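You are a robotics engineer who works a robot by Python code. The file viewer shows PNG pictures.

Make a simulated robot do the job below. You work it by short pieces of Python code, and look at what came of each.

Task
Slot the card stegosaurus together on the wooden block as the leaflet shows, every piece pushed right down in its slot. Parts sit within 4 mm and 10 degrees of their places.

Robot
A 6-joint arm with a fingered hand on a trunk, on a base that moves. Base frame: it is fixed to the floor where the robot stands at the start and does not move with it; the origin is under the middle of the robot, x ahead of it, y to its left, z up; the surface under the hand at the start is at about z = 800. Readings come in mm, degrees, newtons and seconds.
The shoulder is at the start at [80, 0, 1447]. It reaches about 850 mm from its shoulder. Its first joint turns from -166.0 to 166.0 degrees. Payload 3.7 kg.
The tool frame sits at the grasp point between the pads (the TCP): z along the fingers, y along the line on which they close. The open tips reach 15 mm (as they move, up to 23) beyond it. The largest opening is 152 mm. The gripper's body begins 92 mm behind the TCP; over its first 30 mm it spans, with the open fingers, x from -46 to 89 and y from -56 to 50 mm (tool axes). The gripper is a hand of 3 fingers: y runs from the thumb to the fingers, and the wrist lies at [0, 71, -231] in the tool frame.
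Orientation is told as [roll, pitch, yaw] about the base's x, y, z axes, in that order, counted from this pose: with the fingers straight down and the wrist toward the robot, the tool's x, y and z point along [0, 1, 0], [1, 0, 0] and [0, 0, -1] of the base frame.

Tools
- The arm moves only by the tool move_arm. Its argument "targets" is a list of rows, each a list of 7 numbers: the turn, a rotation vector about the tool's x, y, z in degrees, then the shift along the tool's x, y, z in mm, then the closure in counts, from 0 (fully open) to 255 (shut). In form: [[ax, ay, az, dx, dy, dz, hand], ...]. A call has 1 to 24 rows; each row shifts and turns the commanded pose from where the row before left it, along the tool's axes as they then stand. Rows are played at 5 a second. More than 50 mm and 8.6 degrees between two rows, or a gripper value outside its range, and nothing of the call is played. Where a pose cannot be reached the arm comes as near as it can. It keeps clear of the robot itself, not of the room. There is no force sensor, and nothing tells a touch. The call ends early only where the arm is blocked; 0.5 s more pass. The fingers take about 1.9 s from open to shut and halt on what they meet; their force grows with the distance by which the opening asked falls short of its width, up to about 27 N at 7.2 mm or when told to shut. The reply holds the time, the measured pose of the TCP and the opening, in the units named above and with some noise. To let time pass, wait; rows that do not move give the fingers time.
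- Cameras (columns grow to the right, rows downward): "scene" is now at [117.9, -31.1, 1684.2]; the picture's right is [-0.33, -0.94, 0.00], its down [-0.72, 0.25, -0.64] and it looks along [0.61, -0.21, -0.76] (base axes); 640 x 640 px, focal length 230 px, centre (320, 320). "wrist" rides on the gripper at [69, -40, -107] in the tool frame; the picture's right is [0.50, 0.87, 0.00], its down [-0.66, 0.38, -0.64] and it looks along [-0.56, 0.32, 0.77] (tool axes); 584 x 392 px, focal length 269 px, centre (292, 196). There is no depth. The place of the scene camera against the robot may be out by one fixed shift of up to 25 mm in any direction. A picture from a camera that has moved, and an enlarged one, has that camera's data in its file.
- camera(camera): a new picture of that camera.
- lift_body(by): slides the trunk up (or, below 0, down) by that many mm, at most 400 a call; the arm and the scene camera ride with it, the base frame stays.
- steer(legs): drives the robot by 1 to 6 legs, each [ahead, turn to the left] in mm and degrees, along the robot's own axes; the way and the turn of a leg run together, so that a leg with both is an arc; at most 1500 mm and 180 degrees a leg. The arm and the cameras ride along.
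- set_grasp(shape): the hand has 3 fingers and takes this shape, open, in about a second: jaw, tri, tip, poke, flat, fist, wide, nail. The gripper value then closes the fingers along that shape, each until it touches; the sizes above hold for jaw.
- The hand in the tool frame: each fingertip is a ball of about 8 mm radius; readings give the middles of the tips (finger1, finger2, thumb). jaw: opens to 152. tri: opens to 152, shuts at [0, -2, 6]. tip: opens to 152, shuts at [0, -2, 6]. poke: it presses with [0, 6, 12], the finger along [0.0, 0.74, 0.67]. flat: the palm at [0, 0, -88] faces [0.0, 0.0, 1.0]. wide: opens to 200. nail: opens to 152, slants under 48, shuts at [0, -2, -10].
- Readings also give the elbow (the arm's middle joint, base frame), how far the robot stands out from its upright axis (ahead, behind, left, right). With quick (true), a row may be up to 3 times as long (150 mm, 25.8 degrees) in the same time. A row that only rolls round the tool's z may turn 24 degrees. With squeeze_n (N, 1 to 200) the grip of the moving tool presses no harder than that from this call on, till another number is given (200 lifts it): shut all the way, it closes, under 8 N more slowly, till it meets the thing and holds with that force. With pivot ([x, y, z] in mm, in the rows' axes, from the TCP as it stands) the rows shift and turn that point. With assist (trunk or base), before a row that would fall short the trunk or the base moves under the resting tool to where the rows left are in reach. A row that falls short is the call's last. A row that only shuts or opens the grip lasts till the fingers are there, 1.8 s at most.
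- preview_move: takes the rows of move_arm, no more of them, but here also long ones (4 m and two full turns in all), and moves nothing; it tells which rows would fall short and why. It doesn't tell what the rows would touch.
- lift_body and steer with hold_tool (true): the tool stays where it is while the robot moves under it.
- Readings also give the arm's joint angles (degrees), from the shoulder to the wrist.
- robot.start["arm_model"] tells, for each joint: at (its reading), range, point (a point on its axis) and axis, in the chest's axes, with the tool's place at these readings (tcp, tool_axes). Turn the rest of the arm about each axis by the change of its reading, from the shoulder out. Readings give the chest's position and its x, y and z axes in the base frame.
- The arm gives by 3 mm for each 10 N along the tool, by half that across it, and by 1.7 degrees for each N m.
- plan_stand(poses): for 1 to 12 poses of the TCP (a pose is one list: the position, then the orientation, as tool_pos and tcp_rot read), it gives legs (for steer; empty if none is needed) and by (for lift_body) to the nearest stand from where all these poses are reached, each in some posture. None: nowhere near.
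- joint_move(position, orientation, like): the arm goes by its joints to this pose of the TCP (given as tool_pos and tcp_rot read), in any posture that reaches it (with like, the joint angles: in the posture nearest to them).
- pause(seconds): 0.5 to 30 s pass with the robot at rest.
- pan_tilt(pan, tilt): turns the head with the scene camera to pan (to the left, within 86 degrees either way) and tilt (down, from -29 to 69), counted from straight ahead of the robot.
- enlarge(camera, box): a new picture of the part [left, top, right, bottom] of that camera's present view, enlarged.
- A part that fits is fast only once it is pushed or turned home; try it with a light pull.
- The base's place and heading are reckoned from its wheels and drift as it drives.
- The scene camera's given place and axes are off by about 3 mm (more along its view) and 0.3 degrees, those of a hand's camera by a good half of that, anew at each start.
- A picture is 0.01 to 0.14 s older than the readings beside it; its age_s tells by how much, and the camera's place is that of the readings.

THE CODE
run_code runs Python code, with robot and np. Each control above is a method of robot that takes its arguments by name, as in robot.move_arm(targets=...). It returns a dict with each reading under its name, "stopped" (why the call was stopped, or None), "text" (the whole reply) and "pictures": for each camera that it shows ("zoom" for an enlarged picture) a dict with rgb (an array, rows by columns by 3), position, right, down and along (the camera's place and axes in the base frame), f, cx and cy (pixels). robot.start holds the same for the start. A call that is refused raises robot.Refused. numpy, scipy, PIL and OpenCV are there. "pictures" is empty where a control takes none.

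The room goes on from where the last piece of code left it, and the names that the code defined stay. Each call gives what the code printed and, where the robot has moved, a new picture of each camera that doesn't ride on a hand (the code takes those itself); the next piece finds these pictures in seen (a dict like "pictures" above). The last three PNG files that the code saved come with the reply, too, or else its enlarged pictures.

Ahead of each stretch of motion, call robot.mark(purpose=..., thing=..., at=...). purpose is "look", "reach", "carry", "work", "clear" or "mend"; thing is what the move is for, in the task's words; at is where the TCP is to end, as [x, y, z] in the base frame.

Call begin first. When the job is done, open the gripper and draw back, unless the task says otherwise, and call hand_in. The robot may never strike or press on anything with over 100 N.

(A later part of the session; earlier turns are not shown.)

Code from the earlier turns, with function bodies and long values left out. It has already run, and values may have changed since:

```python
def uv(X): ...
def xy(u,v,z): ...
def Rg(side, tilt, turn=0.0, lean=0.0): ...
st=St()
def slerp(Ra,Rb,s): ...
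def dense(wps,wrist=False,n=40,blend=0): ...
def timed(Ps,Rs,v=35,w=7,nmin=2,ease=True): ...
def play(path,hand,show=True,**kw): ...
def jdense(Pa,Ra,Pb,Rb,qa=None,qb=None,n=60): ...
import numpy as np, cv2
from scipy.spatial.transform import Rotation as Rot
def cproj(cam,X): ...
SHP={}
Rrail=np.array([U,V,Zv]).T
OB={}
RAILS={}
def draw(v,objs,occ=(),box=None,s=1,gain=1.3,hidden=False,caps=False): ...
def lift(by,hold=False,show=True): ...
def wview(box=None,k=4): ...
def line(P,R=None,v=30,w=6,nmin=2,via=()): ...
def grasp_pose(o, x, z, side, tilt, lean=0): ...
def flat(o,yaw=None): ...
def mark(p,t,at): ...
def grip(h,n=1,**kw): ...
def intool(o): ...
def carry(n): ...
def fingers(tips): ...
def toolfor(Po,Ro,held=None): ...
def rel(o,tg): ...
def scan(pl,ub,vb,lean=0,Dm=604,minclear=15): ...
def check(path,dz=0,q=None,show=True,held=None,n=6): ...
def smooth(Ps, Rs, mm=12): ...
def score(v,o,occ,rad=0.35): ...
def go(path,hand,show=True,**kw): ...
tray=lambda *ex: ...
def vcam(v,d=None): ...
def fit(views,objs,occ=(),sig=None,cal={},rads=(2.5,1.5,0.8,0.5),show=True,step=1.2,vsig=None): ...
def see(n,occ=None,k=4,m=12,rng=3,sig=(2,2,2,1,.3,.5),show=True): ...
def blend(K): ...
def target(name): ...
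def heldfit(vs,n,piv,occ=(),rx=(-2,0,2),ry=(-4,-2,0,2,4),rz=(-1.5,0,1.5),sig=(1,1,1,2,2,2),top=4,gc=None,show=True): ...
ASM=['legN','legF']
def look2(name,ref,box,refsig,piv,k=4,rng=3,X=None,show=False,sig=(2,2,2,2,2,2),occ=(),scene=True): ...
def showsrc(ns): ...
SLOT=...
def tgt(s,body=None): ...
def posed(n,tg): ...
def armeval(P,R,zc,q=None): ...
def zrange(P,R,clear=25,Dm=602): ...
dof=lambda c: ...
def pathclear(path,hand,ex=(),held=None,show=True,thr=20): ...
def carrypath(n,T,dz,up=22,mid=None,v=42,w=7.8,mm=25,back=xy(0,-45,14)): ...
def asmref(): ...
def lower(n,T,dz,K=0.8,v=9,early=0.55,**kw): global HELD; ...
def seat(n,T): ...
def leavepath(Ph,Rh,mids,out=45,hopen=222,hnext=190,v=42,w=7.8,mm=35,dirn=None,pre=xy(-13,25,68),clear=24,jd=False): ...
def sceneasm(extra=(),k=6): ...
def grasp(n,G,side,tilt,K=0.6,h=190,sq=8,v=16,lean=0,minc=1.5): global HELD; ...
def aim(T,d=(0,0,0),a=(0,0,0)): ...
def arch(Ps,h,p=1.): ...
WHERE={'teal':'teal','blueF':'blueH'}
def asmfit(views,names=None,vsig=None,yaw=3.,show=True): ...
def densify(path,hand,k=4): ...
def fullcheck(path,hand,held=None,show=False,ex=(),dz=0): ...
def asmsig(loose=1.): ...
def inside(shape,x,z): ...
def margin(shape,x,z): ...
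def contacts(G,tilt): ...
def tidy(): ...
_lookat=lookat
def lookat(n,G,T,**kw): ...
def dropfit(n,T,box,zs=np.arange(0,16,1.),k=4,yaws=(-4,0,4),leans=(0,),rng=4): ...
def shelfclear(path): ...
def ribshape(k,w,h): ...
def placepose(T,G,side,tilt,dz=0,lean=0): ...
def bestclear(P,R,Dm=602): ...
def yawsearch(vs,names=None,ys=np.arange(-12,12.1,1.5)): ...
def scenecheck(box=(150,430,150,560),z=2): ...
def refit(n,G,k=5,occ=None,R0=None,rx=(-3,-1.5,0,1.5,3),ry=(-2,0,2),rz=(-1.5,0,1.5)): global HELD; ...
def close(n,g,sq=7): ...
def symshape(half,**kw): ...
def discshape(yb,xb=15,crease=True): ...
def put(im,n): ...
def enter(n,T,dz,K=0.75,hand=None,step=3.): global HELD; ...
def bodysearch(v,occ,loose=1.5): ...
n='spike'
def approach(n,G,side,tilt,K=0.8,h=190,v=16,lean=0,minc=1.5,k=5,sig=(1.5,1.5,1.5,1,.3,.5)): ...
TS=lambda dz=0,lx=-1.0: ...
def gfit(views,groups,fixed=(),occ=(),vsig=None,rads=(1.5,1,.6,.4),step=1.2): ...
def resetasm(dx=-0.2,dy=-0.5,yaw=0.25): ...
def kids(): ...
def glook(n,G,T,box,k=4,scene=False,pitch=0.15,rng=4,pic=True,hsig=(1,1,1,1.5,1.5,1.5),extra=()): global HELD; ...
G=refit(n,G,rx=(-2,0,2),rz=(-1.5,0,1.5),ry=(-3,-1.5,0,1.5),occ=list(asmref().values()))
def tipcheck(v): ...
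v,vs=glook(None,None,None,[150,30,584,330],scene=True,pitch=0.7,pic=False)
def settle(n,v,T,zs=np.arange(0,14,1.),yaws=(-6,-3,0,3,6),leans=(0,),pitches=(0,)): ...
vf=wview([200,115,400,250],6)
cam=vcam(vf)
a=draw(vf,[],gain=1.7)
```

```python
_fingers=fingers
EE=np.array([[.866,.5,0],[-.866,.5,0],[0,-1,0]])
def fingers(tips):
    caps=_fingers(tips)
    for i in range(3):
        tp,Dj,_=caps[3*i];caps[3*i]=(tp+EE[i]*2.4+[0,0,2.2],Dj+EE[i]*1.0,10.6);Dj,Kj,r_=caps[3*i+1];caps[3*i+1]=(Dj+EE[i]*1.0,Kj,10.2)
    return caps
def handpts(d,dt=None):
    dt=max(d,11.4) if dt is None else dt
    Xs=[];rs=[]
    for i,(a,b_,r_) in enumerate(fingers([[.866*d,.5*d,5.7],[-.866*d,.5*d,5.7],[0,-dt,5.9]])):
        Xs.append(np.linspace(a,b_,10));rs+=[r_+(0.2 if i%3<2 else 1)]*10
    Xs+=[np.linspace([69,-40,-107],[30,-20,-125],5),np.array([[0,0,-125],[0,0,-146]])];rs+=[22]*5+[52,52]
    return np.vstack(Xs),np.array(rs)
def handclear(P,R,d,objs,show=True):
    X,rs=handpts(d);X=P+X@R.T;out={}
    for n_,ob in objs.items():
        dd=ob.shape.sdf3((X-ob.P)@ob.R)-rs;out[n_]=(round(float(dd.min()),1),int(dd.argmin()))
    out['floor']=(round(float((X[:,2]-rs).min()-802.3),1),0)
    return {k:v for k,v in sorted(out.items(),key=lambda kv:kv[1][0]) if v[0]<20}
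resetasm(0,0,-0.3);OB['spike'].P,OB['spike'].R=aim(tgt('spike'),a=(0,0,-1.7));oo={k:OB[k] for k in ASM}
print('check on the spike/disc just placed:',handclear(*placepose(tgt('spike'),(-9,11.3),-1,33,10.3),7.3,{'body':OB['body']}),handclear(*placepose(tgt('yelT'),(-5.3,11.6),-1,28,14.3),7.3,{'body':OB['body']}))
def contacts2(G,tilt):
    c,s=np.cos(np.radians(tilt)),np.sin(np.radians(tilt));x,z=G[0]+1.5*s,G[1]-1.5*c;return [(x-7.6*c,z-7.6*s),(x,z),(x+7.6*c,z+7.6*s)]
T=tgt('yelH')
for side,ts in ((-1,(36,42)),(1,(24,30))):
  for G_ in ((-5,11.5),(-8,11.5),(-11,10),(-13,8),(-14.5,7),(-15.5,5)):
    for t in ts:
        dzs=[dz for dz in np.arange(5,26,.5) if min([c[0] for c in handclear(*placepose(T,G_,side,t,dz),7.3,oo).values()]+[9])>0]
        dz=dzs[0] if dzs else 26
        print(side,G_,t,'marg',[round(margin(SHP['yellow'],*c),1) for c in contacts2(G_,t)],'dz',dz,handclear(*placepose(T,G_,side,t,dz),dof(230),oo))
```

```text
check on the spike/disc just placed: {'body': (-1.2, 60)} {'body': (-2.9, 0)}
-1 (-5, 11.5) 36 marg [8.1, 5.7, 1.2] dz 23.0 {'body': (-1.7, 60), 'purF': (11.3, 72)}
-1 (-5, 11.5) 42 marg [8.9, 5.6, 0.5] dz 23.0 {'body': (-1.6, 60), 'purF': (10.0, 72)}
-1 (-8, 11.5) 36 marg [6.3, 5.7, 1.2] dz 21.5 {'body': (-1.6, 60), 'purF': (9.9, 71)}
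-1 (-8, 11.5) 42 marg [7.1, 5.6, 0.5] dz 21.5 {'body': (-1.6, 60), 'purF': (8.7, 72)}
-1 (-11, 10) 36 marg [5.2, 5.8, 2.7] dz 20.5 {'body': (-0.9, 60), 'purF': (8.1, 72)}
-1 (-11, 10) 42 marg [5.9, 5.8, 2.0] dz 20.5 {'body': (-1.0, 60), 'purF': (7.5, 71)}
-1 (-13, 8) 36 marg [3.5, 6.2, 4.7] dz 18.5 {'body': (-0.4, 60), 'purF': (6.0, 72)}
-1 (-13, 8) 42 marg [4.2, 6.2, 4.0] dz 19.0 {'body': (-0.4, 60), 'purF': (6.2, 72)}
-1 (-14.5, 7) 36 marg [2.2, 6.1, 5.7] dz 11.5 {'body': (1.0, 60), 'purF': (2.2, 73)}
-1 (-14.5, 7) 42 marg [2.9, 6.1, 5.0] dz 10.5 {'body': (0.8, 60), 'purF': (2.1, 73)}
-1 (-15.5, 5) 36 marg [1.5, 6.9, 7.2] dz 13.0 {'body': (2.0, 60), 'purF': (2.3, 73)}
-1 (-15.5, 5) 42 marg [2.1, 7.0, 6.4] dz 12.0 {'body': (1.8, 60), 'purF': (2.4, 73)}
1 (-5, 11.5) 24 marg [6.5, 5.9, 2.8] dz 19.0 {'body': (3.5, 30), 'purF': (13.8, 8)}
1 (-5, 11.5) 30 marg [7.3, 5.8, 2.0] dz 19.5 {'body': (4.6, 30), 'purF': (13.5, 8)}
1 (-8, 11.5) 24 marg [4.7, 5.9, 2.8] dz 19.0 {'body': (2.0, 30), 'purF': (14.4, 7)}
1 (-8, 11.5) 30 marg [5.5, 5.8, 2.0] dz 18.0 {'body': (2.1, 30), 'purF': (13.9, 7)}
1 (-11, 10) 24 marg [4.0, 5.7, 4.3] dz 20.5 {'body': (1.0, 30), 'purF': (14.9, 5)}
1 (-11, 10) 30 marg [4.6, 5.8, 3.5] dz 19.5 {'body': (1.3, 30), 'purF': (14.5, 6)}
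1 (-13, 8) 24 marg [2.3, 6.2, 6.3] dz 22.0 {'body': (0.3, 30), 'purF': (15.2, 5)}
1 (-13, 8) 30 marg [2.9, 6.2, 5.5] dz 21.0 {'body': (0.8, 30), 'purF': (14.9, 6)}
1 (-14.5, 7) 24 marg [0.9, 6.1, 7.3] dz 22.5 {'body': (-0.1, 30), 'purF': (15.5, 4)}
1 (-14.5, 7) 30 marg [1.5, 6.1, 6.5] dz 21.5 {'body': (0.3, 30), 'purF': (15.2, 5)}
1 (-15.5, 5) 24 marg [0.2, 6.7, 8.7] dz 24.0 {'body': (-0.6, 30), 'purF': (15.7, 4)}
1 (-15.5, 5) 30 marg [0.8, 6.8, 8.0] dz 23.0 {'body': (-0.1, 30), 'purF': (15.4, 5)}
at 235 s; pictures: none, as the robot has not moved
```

```python
n='yelF';G=(-14.7,7.5);SIDE,TILT=-1,38;o=OB[n];print(uv(o.P))
o.P[2]=818.6
Pg,Rg_=grasp_pose(flat(o),*G,SIDE,TILT);print('pick',zrange(Pg,Rg_),'place',[zrange(*placepose(T,G,SIDE,TILT,dz)) for dz in (11,40)],[round(margin(SHP['yellow'],*c),1) for c in contacts2(G,TILT)])
ZP=1222;print([np.round(armeval(*placepose(T,G,SIDE,TILT,dz),ZP)[:4]) for dz in (11,40)],np.round(armeval(Pg,Rg_,ZP)[:4]))
DZ=st.chest[2]-ZP;Ph=Pg+xy(-14,0,36);Pe=Ph+[0,0,DZ]
path,hs=leavepath(Pe,Rg_,[(st.Pc+xy(0,-35,95),st.Rc),(xy(965,150,1035),slerp(st.Rc,Rg_,.2)),(xy(985,0,1020),slerp(st.Rc,Rg_,.5))],out=62,hopen=224,dirn=xy(0,0,1),pre=xy(3,40,10),clear=45,mm=30)
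rep,b_,_=fullcheck(path[1:],hs[1:],show=True);print(hs,[uv(p[0]).round().tolist() for p in path[:7]],shelfclear(path))
p,h=densify(path[1:],hs[1:]);print([handclear(P+(st.P-st.Pc),R,dof(c),{'spike':OB['spike']}).get('spike') for (P,R),c in list(zip(p,h))[:20:2]])
```

```text
[ 988.93 -181.61  818.73]
pick (1155, 1225, 166, [53.0, -79.0, 43.0]) place [(1195, 1445, 78, [56.0, -54.0, 45.0]), (1165, 1475, 101, [57.0, -53.0, 44.0])] [2.1, 5.6, 5.0]
[array([511.,  27.,  40., 917.]), array([505.,  24.,  40., 930.])] [600.  29. 165. 975.]
   u v z  D viol leaf wall elbowz | joints
   [953, 322, 942, 599, 0, 29, 124, 1081, -24, 58, 33, 38, -51, 87]
   [953, 307, 1005, 576, 0, 40, 124, 1072, -23, 56, 50, 33, -65, 97]
   [958, 234, 1028, 550, 0, 27, 120, 1053, -16, 52, 64, 35, -77, 97]
   [965, 156, 1034, 536, 0, 23, 114, 1043, -8, 50, 70, 39, -83, 93]
   [975, 79, 1028, 537, 0, 50, 104, 1039, 0, 49, 70, 43, -86, 87]
   [983, 1, 1019, 547, 0, 90, 95, 1043, 8, 50, 65, 46, -88, 79]
   [972, -73, 996, 550, 0, 126, 106, 1031, 16, 48, 64, 49, -89, 71]
   [960, -146, 972, 562, 0, 163, 118, 1030, 24, 48, 59, 51, -89, 61]
   [957, -185, 961, 576, 0, 182, 121, 1043, 27, 51, 50, 52, -89, 54]
   [957, -185, 961, 576, 0, 182, 121, 1043, 27, 51, 50, 52, -89, 54]
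  rows 17 maxD 598.9 viol 0.0 leaf 21 wall 95 elbowz 1028 jump 10
  hand {'body': (0.8, 0, 60), 'spike': (2.2, 0, 30)} | piece 
[224, 224, 224, 190, 190, 190, 190, 190, 190, 190, 190, 190, 190, 190, 190, 190, 190, 190] [[953.0, 322.0, 929.0], [953.0, 322.0, 942.0], [953.0, 322.0, 969.0], [953.0, 307.0, 1005.0], [955.0, 273.0, 1024.0], [958.0, 234.0, 1028.0], [961.0, 195.0, 1031.0]] 87.87428930721717
[(1.1, 30), (1.1, 30), (1.3, 30), (6.4, 30), (17.1, 30), None, None, None, None, None]
at 235 s; pictures: none, as the robot has not moved
```

```python
import inspect
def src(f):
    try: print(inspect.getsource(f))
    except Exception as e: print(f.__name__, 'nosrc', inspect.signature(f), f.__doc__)
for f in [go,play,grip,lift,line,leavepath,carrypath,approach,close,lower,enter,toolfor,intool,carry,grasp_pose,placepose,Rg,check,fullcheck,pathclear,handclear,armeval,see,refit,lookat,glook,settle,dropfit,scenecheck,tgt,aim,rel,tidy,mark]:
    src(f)
```

```text
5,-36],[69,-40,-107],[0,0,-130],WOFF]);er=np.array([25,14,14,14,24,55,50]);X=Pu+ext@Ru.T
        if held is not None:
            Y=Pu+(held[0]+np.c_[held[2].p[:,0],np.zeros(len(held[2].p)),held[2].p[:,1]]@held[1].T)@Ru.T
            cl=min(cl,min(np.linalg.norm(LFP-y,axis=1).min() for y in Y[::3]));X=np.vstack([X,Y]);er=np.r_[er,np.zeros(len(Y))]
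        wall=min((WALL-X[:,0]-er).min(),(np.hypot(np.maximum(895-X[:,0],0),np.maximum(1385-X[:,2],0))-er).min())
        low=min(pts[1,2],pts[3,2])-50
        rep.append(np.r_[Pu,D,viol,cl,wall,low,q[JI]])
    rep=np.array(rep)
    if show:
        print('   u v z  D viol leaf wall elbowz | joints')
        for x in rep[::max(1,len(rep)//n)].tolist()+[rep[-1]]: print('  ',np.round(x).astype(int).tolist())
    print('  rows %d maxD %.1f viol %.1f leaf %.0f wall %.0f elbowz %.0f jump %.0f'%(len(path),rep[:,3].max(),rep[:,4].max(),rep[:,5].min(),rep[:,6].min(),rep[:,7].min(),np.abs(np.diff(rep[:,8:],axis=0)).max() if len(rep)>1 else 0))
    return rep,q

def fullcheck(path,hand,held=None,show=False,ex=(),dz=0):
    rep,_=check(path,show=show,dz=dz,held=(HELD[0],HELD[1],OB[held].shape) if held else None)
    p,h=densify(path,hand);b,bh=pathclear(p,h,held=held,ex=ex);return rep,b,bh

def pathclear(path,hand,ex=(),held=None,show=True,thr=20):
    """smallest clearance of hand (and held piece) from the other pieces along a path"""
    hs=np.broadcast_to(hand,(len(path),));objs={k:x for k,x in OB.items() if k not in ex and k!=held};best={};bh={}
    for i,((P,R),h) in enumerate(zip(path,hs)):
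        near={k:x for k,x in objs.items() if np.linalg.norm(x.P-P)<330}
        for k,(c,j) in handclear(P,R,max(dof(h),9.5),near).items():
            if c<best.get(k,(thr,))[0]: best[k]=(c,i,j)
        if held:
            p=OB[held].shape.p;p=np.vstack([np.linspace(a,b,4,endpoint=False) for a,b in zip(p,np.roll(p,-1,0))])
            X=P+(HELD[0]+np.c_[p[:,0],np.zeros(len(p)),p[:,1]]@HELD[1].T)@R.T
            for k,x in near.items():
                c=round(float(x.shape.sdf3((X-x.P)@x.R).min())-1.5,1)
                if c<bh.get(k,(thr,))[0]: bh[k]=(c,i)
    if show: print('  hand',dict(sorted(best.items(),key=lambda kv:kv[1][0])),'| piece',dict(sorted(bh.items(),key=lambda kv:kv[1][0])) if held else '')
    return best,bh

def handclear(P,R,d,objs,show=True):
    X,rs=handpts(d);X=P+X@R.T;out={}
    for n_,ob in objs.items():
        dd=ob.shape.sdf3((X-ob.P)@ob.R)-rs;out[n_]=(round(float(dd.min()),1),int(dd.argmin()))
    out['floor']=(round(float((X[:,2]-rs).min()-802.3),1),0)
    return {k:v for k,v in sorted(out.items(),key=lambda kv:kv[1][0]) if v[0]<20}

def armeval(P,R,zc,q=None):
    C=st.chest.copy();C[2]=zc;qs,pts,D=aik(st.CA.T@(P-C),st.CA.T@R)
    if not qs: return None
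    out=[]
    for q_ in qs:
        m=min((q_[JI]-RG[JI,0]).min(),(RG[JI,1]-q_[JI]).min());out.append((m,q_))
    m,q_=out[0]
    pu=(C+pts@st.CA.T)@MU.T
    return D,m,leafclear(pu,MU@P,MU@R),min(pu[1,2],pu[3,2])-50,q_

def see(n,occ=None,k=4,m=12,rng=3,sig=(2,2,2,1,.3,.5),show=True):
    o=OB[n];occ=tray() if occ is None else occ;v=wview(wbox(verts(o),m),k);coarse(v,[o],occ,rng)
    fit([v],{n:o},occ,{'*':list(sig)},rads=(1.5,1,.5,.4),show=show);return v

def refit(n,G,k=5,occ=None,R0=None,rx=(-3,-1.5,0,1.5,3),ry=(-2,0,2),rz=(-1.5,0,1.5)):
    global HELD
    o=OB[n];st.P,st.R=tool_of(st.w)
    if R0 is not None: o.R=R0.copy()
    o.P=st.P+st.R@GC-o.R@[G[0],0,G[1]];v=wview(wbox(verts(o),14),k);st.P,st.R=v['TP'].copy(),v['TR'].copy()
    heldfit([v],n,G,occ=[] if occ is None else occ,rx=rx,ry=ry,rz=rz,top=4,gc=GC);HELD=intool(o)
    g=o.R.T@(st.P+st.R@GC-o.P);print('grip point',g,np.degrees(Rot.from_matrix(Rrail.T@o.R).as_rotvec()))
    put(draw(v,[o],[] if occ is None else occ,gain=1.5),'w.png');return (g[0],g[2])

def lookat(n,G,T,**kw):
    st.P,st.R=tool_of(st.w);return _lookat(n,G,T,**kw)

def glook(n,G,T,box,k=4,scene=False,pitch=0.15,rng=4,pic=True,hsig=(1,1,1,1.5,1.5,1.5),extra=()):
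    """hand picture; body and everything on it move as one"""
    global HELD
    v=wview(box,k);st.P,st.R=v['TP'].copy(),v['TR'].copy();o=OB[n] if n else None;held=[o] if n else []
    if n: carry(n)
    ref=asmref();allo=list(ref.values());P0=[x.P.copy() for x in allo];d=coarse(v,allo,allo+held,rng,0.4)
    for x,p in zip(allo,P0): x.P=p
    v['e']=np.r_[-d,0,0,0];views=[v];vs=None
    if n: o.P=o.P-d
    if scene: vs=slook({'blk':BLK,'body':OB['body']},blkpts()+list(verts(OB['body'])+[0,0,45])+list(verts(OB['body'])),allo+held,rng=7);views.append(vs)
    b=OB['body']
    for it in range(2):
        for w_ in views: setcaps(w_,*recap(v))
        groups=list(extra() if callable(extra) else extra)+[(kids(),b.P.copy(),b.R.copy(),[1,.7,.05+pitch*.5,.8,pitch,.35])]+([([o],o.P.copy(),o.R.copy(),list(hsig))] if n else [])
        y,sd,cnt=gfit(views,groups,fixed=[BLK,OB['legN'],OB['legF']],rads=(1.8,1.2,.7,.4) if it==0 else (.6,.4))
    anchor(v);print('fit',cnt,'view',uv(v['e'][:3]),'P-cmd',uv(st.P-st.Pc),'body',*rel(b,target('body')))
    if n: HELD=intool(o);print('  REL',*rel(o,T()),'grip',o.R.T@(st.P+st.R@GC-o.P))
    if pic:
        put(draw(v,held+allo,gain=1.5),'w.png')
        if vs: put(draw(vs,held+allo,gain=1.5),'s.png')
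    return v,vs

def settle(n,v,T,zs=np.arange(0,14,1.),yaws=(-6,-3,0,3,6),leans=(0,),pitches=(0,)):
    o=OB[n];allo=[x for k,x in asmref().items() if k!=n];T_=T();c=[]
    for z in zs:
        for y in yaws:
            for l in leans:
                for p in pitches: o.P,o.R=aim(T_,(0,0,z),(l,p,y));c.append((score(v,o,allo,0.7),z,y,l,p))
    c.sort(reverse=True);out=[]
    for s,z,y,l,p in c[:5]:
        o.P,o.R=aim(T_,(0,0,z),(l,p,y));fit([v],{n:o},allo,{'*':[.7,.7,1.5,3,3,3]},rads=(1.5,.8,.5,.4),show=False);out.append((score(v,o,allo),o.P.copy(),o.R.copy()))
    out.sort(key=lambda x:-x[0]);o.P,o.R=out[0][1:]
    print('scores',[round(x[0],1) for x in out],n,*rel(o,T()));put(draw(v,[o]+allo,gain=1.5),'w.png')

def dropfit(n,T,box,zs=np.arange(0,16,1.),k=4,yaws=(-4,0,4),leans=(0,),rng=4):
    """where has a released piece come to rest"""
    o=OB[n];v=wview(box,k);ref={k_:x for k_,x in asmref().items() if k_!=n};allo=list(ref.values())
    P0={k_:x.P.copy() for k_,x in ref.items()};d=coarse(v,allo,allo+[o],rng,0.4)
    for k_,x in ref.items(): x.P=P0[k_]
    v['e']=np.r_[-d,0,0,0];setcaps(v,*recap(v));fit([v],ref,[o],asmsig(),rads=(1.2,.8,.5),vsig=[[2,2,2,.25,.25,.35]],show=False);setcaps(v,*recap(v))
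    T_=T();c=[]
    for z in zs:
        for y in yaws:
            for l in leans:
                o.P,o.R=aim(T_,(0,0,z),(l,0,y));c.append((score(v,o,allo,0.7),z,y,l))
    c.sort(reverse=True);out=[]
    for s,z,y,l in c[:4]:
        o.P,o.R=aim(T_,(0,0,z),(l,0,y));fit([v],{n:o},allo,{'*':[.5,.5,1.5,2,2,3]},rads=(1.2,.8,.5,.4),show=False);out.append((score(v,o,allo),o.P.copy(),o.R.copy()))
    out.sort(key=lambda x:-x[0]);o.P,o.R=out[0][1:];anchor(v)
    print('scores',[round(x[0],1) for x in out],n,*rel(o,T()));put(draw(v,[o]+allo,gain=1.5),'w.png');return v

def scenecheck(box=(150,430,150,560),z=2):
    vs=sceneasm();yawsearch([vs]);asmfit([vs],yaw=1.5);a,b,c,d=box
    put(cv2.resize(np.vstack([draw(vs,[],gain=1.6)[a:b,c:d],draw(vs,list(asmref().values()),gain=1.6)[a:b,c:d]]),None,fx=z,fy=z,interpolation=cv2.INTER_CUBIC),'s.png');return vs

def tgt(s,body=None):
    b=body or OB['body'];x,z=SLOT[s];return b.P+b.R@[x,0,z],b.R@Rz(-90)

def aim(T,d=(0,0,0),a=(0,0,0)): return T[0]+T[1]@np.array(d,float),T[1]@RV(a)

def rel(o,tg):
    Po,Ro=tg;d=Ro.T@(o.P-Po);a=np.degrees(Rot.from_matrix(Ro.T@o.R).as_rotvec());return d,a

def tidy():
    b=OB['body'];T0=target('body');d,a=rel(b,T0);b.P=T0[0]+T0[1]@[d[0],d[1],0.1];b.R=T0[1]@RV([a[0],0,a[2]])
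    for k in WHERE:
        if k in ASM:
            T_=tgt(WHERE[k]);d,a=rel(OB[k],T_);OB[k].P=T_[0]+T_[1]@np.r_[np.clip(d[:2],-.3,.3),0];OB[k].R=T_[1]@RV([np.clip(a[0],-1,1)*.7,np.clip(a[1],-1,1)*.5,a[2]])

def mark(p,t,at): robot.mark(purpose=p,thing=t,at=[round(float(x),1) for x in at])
at 235 s; pictures: none, as the robot has not moved
```

```python
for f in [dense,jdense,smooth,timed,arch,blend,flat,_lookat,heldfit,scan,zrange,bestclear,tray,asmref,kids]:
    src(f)
print(SLOT,WHERE,ASM)
for k,x in OB.items(): print(k,np.round(uv(x.P),1))
```

```text
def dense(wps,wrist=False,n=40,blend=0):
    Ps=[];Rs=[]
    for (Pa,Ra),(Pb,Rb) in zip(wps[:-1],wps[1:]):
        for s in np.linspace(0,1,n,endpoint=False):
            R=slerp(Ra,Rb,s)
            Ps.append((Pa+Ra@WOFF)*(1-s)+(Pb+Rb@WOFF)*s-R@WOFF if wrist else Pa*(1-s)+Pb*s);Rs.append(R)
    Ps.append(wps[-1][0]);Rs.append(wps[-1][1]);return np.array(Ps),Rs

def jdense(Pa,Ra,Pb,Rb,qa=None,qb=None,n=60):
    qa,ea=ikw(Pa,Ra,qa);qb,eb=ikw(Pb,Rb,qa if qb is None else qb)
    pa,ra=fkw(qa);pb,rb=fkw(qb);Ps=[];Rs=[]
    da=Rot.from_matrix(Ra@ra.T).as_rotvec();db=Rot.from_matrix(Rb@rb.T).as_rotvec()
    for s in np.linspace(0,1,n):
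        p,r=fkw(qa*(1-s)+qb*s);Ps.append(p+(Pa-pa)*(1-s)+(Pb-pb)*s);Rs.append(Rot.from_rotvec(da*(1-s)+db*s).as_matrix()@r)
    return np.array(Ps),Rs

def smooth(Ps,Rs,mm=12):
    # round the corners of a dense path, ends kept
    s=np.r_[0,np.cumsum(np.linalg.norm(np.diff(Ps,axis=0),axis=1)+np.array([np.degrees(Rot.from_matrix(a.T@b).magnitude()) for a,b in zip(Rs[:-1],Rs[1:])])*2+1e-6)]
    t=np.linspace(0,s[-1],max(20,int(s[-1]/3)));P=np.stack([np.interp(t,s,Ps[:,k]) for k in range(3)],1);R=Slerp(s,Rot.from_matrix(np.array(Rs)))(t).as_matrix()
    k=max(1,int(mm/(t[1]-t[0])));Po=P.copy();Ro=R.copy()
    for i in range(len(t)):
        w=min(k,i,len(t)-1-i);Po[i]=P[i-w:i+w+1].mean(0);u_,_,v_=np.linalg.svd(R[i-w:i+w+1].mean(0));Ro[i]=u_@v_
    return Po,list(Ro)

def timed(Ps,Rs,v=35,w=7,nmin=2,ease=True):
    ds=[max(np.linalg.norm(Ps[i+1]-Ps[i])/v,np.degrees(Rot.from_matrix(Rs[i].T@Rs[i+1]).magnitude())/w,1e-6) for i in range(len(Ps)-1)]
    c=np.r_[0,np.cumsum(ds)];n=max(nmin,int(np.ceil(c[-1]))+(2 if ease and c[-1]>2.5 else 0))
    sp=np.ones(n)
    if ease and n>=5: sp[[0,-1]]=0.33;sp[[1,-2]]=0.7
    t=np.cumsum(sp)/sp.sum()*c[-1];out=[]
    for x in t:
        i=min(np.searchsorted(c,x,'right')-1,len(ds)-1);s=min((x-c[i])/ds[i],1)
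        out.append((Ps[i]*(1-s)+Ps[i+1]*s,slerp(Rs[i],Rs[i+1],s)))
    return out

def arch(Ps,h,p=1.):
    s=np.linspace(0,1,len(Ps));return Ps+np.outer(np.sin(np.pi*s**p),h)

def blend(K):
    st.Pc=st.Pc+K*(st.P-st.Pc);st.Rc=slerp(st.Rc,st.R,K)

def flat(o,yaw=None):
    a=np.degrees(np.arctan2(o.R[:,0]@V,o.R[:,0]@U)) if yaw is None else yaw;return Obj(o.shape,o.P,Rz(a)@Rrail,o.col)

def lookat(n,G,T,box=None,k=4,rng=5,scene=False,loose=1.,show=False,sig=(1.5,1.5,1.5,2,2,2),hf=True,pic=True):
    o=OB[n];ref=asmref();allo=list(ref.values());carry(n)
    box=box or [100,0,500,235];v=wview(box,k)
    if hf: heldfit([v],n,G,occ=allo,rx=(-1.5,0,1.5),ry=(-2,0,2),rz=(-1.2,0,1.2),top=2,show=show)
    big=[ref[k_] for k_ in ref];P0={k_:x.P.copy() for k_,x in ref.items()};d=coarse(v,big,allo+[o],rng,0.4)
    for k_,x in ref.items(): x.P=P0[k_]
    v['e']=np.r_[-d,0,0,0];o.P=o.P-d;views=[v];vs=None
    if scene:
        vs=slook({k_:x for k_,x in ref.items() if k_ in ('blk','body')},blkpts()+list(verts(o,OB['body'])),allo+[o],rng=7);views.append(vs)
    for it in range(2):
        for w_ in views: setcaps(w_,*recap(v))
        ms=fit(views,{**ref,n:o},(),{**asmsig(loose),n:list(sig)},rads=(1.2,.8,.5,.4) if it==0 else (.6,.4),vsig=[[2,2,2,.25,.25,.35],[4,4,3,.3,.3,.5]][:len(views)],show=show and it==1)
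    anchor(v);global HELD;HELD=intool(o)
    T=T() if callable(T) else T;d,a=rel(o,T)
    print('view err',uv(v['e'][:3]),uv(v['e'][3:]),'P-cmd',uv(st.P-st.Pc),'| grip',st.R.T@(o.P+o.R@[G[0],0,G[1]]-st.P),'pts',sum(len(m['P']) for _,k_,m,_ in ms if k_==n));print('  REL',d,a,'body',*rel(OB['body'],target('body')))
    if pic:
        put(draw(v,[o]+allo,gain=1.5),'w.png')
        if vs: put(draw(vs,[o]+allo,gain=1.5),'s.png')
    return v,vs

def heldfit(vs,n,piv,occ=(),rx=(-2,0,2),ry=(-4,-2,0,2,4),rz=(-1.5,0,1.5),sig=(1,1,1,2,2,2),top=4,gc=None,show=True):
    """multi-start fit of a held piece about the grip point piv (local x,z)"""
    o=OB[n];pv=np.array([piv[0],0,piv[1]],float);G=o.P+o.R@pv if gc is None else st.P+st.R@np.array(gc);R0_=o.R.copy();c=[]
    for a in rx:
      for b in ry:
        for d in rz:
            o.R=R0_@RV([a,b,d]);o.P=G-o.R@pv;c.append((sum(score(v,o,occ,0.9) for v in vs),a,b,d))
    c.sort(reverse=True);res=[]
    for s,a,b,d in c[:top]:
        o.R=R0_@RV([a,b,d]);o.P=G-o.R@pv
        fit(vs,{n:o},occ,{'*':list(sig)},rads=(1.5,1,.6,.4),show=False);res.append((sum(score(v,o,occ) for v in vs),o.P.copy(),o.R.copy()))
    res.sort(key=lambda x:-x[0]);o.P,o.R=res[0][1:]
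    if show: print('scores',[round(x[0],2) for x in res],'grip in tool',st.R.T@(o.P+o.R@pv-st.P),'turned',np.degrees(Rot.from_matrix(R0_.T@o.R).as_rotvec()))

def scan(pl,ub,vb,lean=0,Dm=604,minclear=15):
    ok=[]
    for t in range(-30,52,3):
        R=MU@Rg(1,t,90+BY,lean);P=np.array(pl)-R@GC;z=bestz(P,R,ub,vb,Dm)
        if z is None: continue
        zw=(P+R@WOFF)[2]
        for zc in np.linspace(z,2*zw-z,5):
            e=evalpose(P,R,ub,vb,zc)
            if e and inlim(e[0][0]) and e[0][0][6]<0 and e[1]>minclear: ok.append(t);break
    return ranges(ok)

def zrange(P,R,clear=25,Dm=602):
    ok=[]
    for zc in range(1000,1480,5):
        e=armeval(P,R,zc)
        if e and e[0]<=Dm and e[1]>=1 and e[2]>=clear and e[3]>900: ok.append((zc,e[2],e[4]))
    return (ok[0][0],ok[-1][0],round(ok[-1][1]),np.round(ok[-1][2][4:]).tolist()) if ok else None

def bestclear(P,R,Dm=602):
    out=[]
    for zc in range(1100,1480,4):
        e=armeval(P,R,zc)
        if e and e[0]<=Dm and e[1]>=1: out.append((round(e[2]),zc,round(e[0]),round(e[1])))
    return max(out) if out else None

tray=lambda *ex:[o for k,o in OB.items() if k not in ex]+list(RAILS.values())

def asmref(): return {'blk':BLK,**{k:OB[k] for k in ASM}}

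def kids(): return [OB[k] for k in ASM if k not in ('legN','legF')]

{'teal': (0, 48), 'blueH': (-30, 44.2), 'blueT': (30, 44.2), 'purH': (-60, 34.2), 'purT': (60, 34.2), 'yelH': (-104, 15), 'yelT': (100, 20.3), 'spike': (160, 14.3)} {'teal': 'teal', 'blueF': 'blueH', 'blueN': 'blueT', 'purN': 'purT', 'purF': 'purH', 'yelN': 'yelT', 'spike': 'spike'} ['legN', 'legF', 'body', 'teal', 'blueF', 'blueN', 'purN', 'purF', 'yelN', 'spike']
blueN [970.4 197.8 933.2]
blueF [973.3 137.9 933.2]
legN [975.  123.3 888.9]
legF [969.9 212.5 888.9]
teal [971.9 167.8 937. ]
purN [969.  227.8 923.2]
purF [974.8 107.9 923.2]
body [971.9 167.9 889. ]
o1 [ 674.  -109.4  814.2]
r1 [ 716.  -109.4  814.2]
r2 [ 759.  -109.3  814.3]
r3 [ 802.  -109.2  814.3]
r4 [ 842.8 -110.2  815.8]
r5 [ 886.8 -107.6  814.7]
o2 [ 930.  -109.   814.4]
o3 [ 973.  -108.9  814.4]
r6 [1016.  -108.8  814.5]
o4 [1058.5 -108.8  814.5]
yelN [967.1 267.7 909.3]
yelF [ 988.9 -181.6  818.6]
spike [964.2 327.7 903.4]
at 235 s; pictures: none, as the robot has not moved
```

```python
print(n,G,SIDE,TILT,uv(Pg),ZP,len(path),hs)
rep,b,bh=fullcheck(path,hs,show=True)
print(uv(st.Pc),st.chest)
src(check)
```

```text
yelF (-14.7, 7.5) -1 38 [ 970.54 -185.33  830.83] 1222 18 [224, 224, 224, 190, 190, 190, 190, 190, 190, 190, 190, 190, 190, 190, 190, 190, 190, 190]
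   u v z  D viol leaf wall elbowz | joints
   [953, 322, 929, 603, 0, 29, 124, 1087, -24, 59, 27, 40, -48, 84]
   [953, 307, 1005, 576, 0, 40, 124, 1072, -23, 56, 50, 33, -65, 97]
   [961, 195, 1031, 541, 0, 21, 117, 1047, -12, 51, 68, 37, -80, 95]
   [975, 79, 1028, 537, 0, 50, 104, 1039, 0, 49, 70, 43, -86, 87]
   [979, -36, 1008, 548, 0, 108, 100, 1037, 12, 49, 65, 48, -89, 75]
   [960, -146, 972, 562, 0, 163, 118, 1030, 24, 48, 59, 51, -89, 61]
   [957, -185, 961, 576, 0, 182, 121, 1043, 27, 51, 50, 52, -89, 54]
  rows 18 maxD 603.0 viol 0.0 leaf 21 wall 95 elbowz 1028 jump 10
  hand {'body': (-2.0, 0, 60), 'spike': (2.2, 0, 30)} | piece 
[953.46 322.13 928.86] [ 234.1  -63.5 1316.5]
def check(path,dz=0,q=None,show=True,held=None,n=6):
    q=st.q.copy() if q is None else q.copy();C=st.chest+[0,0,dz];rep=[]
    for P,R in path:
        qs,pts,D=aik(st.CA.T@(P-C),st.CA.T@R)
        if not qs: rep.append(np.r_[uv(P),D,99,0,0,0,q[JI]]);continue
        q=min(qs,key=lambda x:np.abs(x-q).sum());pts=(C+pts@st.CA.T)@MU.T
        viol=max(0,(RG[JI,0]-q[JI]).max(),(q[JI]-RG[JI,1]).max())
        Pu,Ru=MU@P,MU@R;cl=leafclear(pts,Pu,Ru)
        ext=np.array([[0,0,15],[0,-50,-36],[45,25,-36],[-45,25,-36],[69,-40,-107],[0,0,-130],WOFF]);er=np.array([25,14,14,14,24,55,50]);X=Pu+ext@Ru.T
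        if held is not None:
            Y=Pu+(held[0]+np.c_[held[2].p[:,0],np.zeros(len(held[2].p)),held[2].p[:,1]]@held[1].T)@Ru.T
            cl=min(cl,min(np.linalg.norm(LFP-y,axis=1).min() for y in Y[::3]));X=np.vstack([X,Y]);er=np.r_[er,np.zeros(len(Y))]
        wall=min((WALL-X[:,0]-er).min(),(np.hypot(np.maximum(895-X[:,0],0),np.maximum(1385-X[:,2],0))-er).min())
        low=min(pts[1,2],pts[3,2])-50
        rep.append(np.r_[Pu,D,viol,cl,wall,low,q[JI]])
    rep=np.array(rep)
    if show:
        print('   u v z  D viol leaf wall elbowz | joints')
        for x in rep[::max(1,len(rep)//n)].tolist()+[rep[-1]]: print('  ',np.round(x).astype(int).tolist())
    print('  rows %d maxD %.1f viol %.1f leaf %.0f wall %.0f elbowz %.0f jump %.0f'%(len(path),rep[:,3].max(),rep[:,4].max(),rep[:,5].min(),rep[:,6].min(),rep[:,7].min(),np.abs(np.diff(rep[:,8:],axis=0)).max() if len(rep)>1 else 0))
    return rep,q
at 235 s; pictures: none, as the robot has not moved
```

```python
for off in [xy(12,0,0),xy(0,0,12),xy(15,0,10),xy(20,0,15)]:
    N=len(path);w_=np.clip(np.sin(np.pi*np.clip((np.arange(N)-2)/(N-5),0,1)),0,1)**0.7
    p2=[(P+off*w,R) for (P,R),w in zip(path,w_)]
    rep,b,bh=fullcheck(p2,hs)
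    print(np.round(rep[:,5]),max(np.linalg.norm(a[0]-b_[0]) for a,b_ in zip(p2[:-1],p2[1:])))
for P,R in path: print(np.round(uv(P)))
```

```text
rows 18 maxD 603.0 viol 0.0 leaf 26 wall 85 elbowz 1030 jump 8
  hand {'body': (-2.0, 0, 60), 'spike': (2.2, 0, 30)} | piece 
[ 29.  29.  35.  43.  39.  31.  26.  28.  38.  53.  72.  90. 108. 126. 145. 163. 176. 182.] 40.110759946142
  rows 18 maxD 603.0 viol 0.0 leaf 25 wall 95 elbowz 1029 jump 11
  hand {'body': (-2.0, 0, 60), 'spike': (2.2, 0, 30)} | piece 
[ 29.  29.  35.  41.  37.  30.  25.  26.  37.  52.  71.  90. 108. 127. 145. 163. 176. 182.] 42.68028701412527
  rows 18 maxD 603.0 viol 0.0 leaf 29 wall 82 elbowz 1030 jump 8
  hand {'body': (-2.0, 0, 60), 'spike': (2.2, 0, 30)} | piece 
[ 29.  29.  35.  46.  42.  35.  30.  32.  41.  55.  72.  91. 108. 126. 145. 163. 176. 182.] 42.354004454768905
  rows 18 maxD 603.0 viol 0.0 leaf 29 wall 78 elbowz 1030 jump 8
  hand {'body': (-2.0, 0, 60), 'spike': (2.2, 0, 30)} | piece 
[ 29.  29.  35.  48.  45.  38.  33.  34.  43.  57.  74.  92. 109. 127. 145. 163. 176. 182.] 44.32765878801475
[953. 322. 929.]
[953. 322. 942.]
[953. 322. 969.]
[ 953.  307. 1005.]
[ 955.  273. 1024.]
[ 958.  234. 1028.]
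[ 961.  195. 1031.]
[ 965.  156. 1034.]
[ 969.  117. 1032.]
[ 975.   79. 1028.]
[ 980.   40. 1024.]
[ 983.    1. 1019.]
[ 979.  -36. 1008.]
[972. -73. 996.]
[ 966. -109.  983.]
[ 960. -146.  972.]
[ 957. -173.  964.]
[ 957. -185.  961.]
at 235 s; pictures: none, as the robot has not moved
```

```python
off=xy(15,0,10);p2=[(P+off*w,R) for (P,R),w in zip(path,w_)]
mark('reach','yellow disc',Pg)
r=go(p2[1:],hs[1:])
print(st.chest)
vs=scenecheck()
```

```text
t 238.4 P [ 957.33 -188.85  959.54] P-cmd [ 0.79 -3.52 -1.79] rot-cmd [0.2  0.25 0.18] w 38.6 tips [[23.8, 13.7, 6.0], [-23.9, 13.8, 6.4], [0.6, -27.8, 6.3]] q [27.9, 52.0, 0.0, 48.1, 52.0, -89.0, 53.3] chest [ 242.25  -14.25 1316.5 ]
[ 234.1  -63.9 1316.5]
scene shift at objects [-1.33  3.58  0.65]
body [ 0.16 -0.07  0.1 ] [-0.37 -0.02 -0.6 ]
teal [ 0.08  0.31 -0.5 ] [ 0.03  0.74 -0.34]
blueF [ 0.27  0.05 -0.35] [-0.09  0.27 -7.44]
blueN [-0.02 -0.13 -0.07] [0.09 0.15 3.67]
purN [-0.22  0.25  0.03] [ 0.05  0.37 -2.34]
purF [ 0.33 -0.37 -0.52] [-0.    0.11  3.54]
yelN [-0.49 -0.01  0.02] [-0.5   0.28 -3.97]
spike [-0.84 -0.13 -0.26] [ 0.05  0.53 -1.66]
at 238 s; pictures: scene, s.png
```

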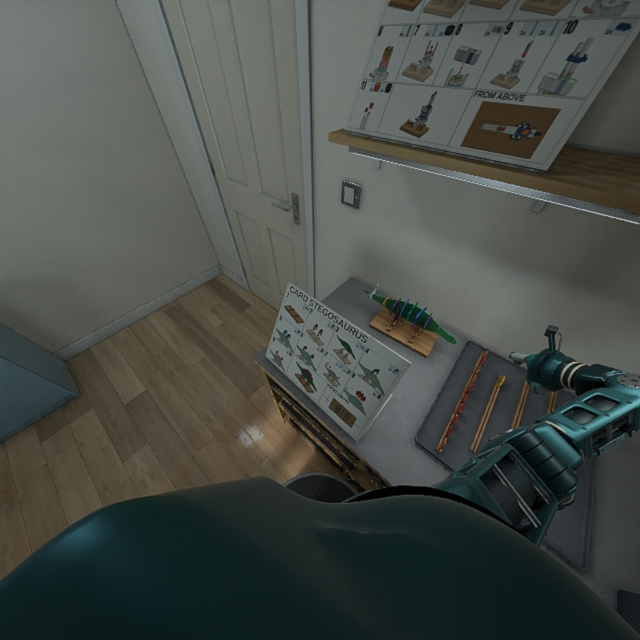

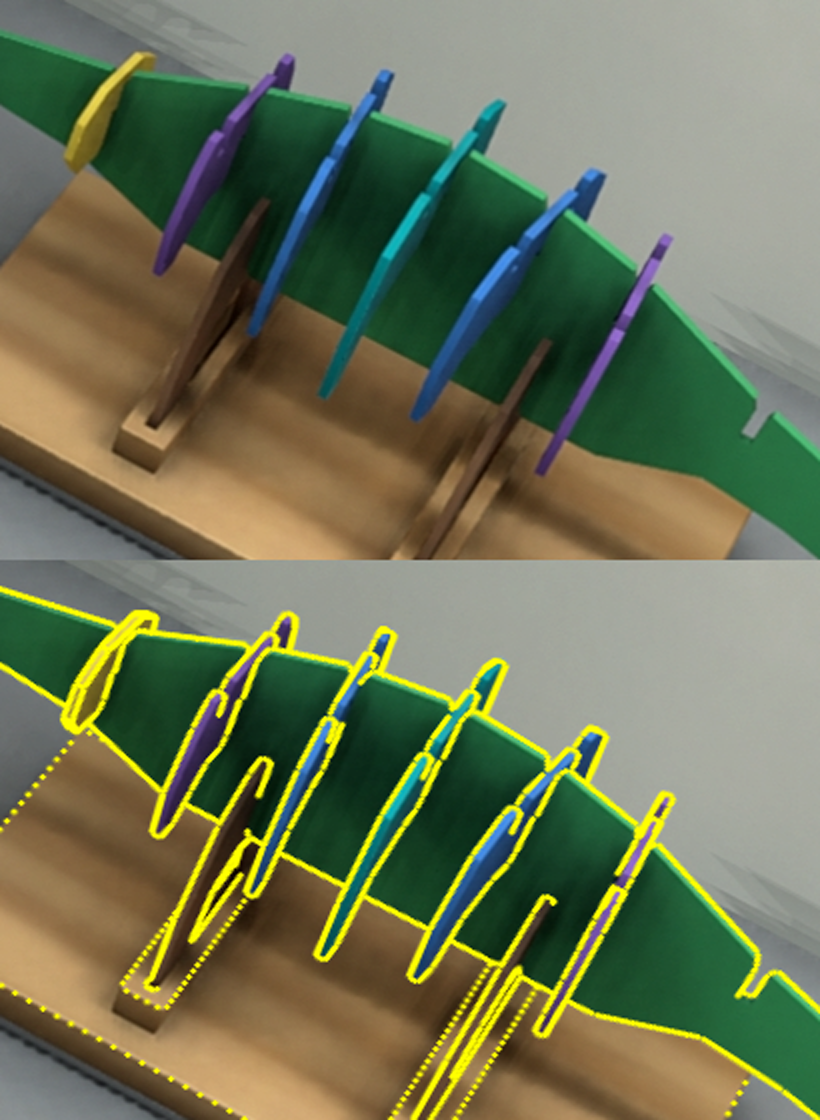

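```python
dz=ZP-st.chest[2]
print(handclear(st.P+[0,0,dz],st.R,dof(190),OB))
tidy()
lift(dz)
v=see(n,rng=5,k=5)
o=OB[n];print(uv(o.P),np.degrees(Rot.from_matrix(Rrail.T@o.R).as_rotvec()))
put(draw(v,[o],tray(),gain=1.3),'w.png')
```

```text
{}
t 240.1 P [ 958.06 -188.47  867.43] P-cmd [ 1.52 -3.14  0.6 ] rot-cmd [0.2  0.25 0.17] w 38.6 tips [[23.8, 13.7, 6.0], [-23.9, 13.8, 6.4], [0.6, -27.8, 6.3]] q [27.8, 52.0, 0.0, 48.4, 51.9, -89.1, 53.7] chest [ 242.69  -13.45 1219.1 ]
yelF [ 988.36 -182.51  819.09] rot [-0.02  0.01  0.19] sd [0.14 0.11 0.54 0.2  0.26 0.11] [(0, 134, 137)]
[ 988.36 -182.51  819.09] [-0.02  0.01  0.19]
at 240 s; pictures: scene, w.png
```

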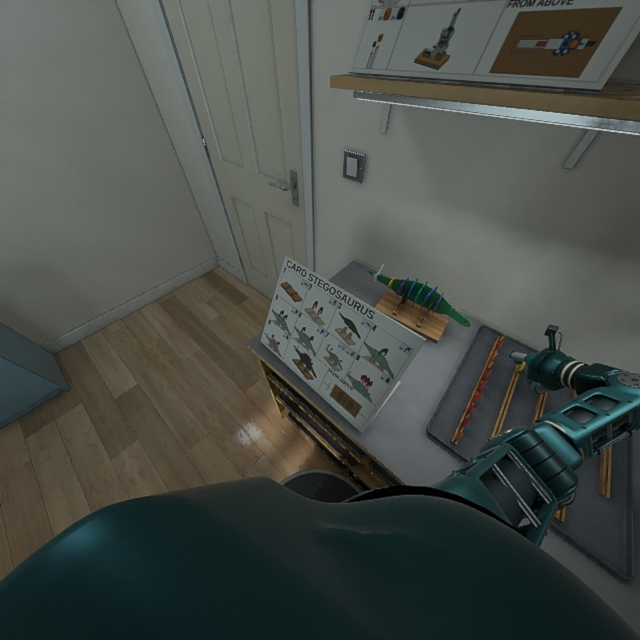

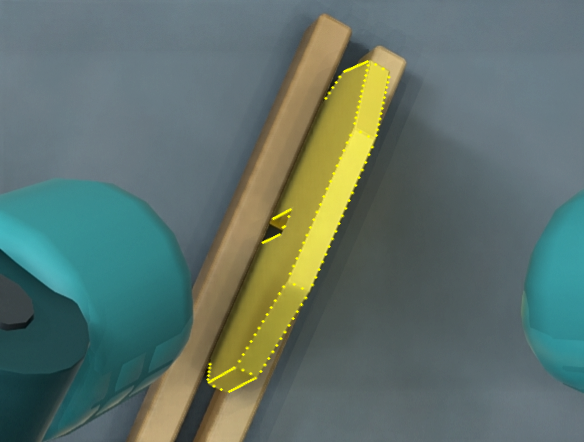

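```python
o.P[2]=818.7
print(o.shape.p.round(1).tolist())
g=approach(n,G,SIDE,TILT,h=221)
print(handclear(st.P,st.R,dof(221),{**OB,**RAILS}))
```

```text
[[1.8, 0.0], [1.8, -12.0], [3.4, -16.0], [16.0, -16.0], [23.0, -6.0], [21.0, 8.0], [10.0, 16.0], [-10.0, 16.0], [-21.0, 8.0], [-23.0, -6.0], [-16.0, -16.0], [-3.4, -16.0], [-1.8, -12.0], [-1.8, 0.0]]
  rows 3 maxD 597.0 viol 0.0 leaf 160 wall 109 elbowz 949 jump 7
  hand {'floor': (0.7, 2, 0), 'yelF': (1.7, 2, 0)} | piece 
Traceback (most recent call last):
  File "code202", line 3, in <module>
    g=approach(n,G,SIDE,TILT,h=221)
  File "code173", line 6, in approach
    b,_=pathclear([(P+off,R_) for P,R_ in path],h);assert all(c[0]>minc for c in b.values())
                                                          ~~~^^^^^^^^^^^^^^^^^^^^^^^^^^^^^^^
AssertionError
at 240 s; pictures: none, as the robot has not moved
```

```python
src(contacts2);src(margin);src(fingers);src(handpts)
for Gz in (7.5,8,8.5):
  for h in (218,221,224):
    Pg,R=grasp_pose(flat(o),-14.7,Gz,SIDE,TILT)
    print(Gz,h,handclear(Pg,R,dof(h),{**OB,**RAILS}))
```

```text
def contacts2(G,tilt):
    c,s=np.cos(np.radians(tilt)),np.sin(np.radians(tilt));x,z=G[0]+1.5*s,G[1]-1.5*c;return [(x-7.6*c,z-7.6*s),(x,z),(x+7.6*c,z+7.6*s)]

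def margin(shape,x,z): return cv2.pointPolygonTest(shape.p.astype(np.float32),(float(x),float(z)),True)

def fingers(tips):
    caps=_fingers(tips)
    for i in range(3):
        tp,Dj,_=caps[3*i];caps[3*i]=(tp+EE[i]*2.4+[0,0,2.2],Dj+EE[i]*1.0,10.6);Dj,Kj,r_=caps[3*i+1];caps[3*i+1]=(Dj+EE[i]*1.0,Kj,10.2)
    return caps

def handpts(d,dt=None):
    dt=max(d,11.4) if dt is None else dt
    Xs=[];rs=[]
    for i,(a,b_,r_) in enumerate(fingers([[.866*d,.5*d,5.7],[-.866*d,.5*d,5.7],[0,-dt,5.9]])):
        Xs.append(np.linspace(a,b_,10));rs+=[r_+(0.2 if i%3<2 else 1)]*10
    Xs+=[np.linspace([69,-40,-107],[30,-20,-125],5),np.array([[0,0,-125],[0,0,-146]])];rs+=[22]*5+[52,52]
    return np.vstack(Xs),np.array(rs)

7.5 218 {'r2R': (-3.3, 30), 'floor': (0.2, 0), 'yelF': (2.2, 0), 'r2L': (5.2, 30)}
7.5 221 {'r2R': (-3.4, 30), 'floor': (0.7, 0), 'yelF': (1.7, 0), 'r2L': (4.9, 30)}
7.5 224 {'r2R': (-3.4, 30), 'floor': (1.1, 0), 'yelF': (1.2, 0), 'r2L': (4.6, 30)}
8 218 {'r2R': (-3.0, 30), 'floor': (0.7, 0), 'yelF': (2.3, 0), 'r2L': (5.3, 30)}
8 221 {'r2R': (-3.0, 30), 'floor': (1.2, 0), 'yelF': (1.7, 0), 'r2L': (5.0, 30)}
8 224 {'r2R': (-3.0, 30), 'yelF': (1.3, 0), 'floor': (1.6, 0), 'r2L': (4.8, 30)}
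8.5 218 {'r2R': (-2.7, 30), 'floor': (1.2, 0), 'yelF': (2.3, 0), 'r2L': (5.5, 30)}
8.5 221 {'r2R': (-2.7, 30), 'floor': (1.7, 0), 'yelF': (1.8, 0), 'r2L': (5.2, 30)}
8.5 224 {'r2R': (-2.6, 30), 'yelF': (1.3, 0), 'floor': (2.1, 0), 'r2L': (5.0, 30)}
at 240 s; pictures: none, as the robot has not moved
```

```python
for k,x in RAILS.items(): print(k,np.round(uv(x.P),1),x.shape.p.round(1).tolist(),getattr(x.shape,'t',None))
v=wview([150,60,420,300],3)
put(draw(v,[o,RAILS['r2R'],RAILS['r2L']],[],gain=1.3),'w.png')
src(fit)
```

```text
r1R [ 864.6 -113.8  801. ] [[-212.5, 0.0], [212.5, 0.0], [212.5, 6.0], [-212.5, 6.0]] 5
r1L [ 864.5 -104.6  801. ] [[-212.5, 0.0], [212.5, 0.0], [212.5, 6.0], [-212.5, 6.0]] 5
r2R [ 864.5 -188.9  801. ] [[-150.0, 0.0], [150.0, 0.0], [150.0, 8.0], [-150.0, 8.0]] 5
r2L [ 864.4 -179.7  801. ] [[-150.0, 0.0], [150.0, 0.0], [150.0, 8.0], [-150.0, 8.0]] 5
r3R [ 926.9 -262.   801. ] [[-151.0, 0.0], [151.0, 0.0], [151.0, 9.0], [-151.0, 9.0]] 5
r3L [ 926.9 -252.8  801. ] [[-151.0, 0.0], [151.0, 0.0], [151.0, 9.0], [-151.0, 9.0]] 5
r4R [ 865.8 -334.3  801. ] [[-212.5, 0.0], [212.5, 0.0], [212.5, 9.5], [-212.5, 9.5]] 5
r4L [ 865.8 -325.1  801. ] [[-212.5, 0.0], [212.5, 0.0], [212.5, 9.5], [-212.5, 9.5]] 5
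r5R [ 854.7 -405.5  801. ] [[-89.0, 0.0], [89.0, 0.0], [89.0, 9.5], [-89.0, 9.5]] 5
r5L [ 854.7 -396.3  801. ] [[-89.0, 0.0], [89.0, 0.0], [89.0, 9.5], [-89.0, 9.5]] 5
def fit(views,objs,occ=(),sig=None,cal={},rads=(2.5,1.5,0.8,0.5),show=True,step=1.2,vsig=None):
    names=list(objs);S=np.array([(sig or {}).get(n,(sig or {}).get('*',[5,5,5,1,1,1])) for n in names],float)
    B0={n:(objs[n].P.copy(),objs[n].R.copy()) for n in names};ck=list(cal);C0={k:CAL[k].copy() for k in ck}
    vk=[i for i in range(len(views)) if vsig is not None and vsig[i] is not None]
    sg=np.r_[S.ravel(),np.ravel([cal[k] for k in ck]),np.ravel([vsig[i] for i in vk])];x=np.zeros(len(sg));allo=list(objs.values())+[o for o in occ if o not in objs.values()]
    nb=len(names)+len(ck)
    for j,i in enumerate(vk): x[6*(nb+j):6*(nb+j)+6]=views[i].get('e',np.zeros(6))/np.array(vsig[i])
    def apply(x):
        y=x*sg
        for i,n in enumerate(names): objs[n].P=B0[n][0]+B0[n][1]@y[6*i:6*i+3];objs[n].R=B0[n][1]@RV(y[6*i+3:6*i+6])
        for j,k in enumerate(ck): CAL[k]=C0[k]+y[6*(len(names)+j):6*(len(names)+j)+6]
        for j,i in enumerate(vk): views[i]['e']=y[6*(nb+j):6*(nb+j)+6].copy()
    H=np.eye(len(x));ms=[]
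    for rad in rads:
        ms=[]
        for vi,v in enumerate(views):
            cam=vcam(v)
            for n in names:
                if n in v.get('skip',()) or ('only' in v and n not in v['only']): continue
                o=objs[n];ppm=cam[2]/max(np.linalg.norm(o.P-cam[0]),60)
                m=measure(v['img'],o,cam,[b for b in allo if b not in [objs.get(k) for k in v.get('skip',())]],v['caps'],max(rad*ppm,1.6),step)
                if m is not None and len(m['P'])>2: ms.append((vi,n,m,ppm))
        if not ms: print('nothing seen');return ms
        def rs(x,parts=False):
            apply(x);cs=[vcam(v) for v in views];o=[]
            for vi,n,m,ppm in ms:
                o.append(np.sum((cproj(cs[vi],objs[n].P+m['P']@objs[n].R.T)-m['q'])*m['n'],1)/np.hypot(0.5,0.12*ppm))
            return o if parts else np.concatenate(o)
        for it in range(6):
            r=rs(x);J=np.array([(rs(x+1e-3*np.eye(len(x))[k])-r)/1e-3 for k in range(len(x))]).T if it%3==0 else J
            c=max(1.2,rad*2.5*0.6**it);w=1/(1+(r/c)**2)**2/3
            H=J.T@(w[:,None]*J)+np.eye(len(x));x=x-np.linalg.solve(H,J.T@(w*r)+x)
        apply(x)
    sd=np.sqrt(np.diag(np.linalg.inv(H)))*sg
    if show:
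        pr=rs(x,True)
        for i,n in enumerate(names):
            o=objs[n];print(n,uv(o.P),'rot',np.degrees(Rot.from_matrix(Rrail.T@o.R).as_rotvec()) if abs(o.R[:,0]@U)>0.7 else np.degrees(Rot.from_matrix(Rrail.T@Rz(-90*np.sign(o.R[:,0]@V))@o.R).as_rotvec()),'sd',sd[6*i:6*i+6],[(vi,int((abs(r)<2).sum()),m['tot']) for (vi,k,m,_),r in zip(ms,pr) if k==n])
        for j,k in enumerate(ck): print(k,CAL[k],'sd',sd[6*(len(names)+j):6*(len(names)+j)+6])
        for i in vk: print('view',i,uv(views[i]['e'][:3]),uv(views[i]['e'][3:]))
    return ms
at 240 s; pictures: w.png
```

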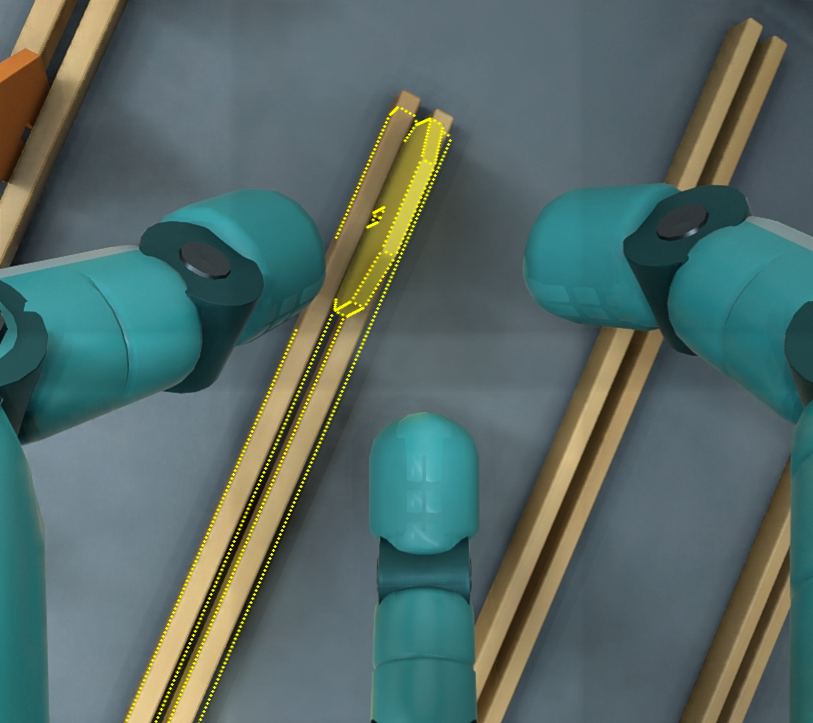

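```python
import linecache,re
keys=sorted([k for k in linecache.cache if re.fullmatch(r'code\d+',k)],key=lambda s:int(s[4:]))
print(keys[0],keys[-1],len(keys))
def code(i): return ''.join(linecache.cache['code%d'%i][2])
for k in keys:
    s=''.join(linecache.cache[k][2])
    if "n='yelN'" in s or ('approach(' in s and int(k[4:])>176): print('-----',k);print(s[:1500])
```

```text
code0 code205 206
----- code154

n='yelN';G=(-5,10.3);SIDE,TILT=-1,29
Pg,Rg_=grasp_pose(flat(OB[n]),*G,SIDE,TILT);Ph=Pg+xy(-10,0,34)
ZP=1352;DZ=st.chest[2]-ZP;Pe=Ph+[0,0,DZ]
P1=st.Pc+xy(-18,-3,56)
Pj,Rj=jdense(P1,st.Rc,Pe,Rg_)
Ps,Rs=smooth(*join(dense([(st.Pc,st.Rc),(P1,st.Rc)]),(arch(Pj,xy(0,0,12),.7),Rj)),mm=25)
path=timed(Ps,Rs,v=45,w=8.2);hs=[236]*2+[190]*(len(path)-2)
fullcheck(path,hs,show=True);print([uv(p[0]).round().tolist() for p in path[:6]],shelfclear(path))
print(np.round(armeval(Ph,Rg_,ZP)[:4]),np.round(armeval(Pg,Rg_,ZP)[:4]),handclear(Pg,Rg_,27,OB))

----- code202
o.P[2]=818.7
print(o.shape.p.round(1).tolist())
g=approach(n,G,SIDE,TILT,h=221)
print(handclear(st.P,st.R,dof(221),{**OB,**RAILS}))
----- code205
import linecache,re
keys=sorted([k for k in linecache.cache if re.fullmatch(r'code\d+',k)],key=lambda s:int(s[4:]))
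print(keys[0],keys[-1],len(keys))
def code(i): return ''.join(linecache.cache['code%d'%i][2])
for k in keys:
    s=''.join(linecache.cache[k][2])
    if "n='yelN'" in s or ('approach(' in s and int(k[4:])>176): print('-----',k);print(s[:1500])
at 240 s; pictures: none, as the robot has not moved
```

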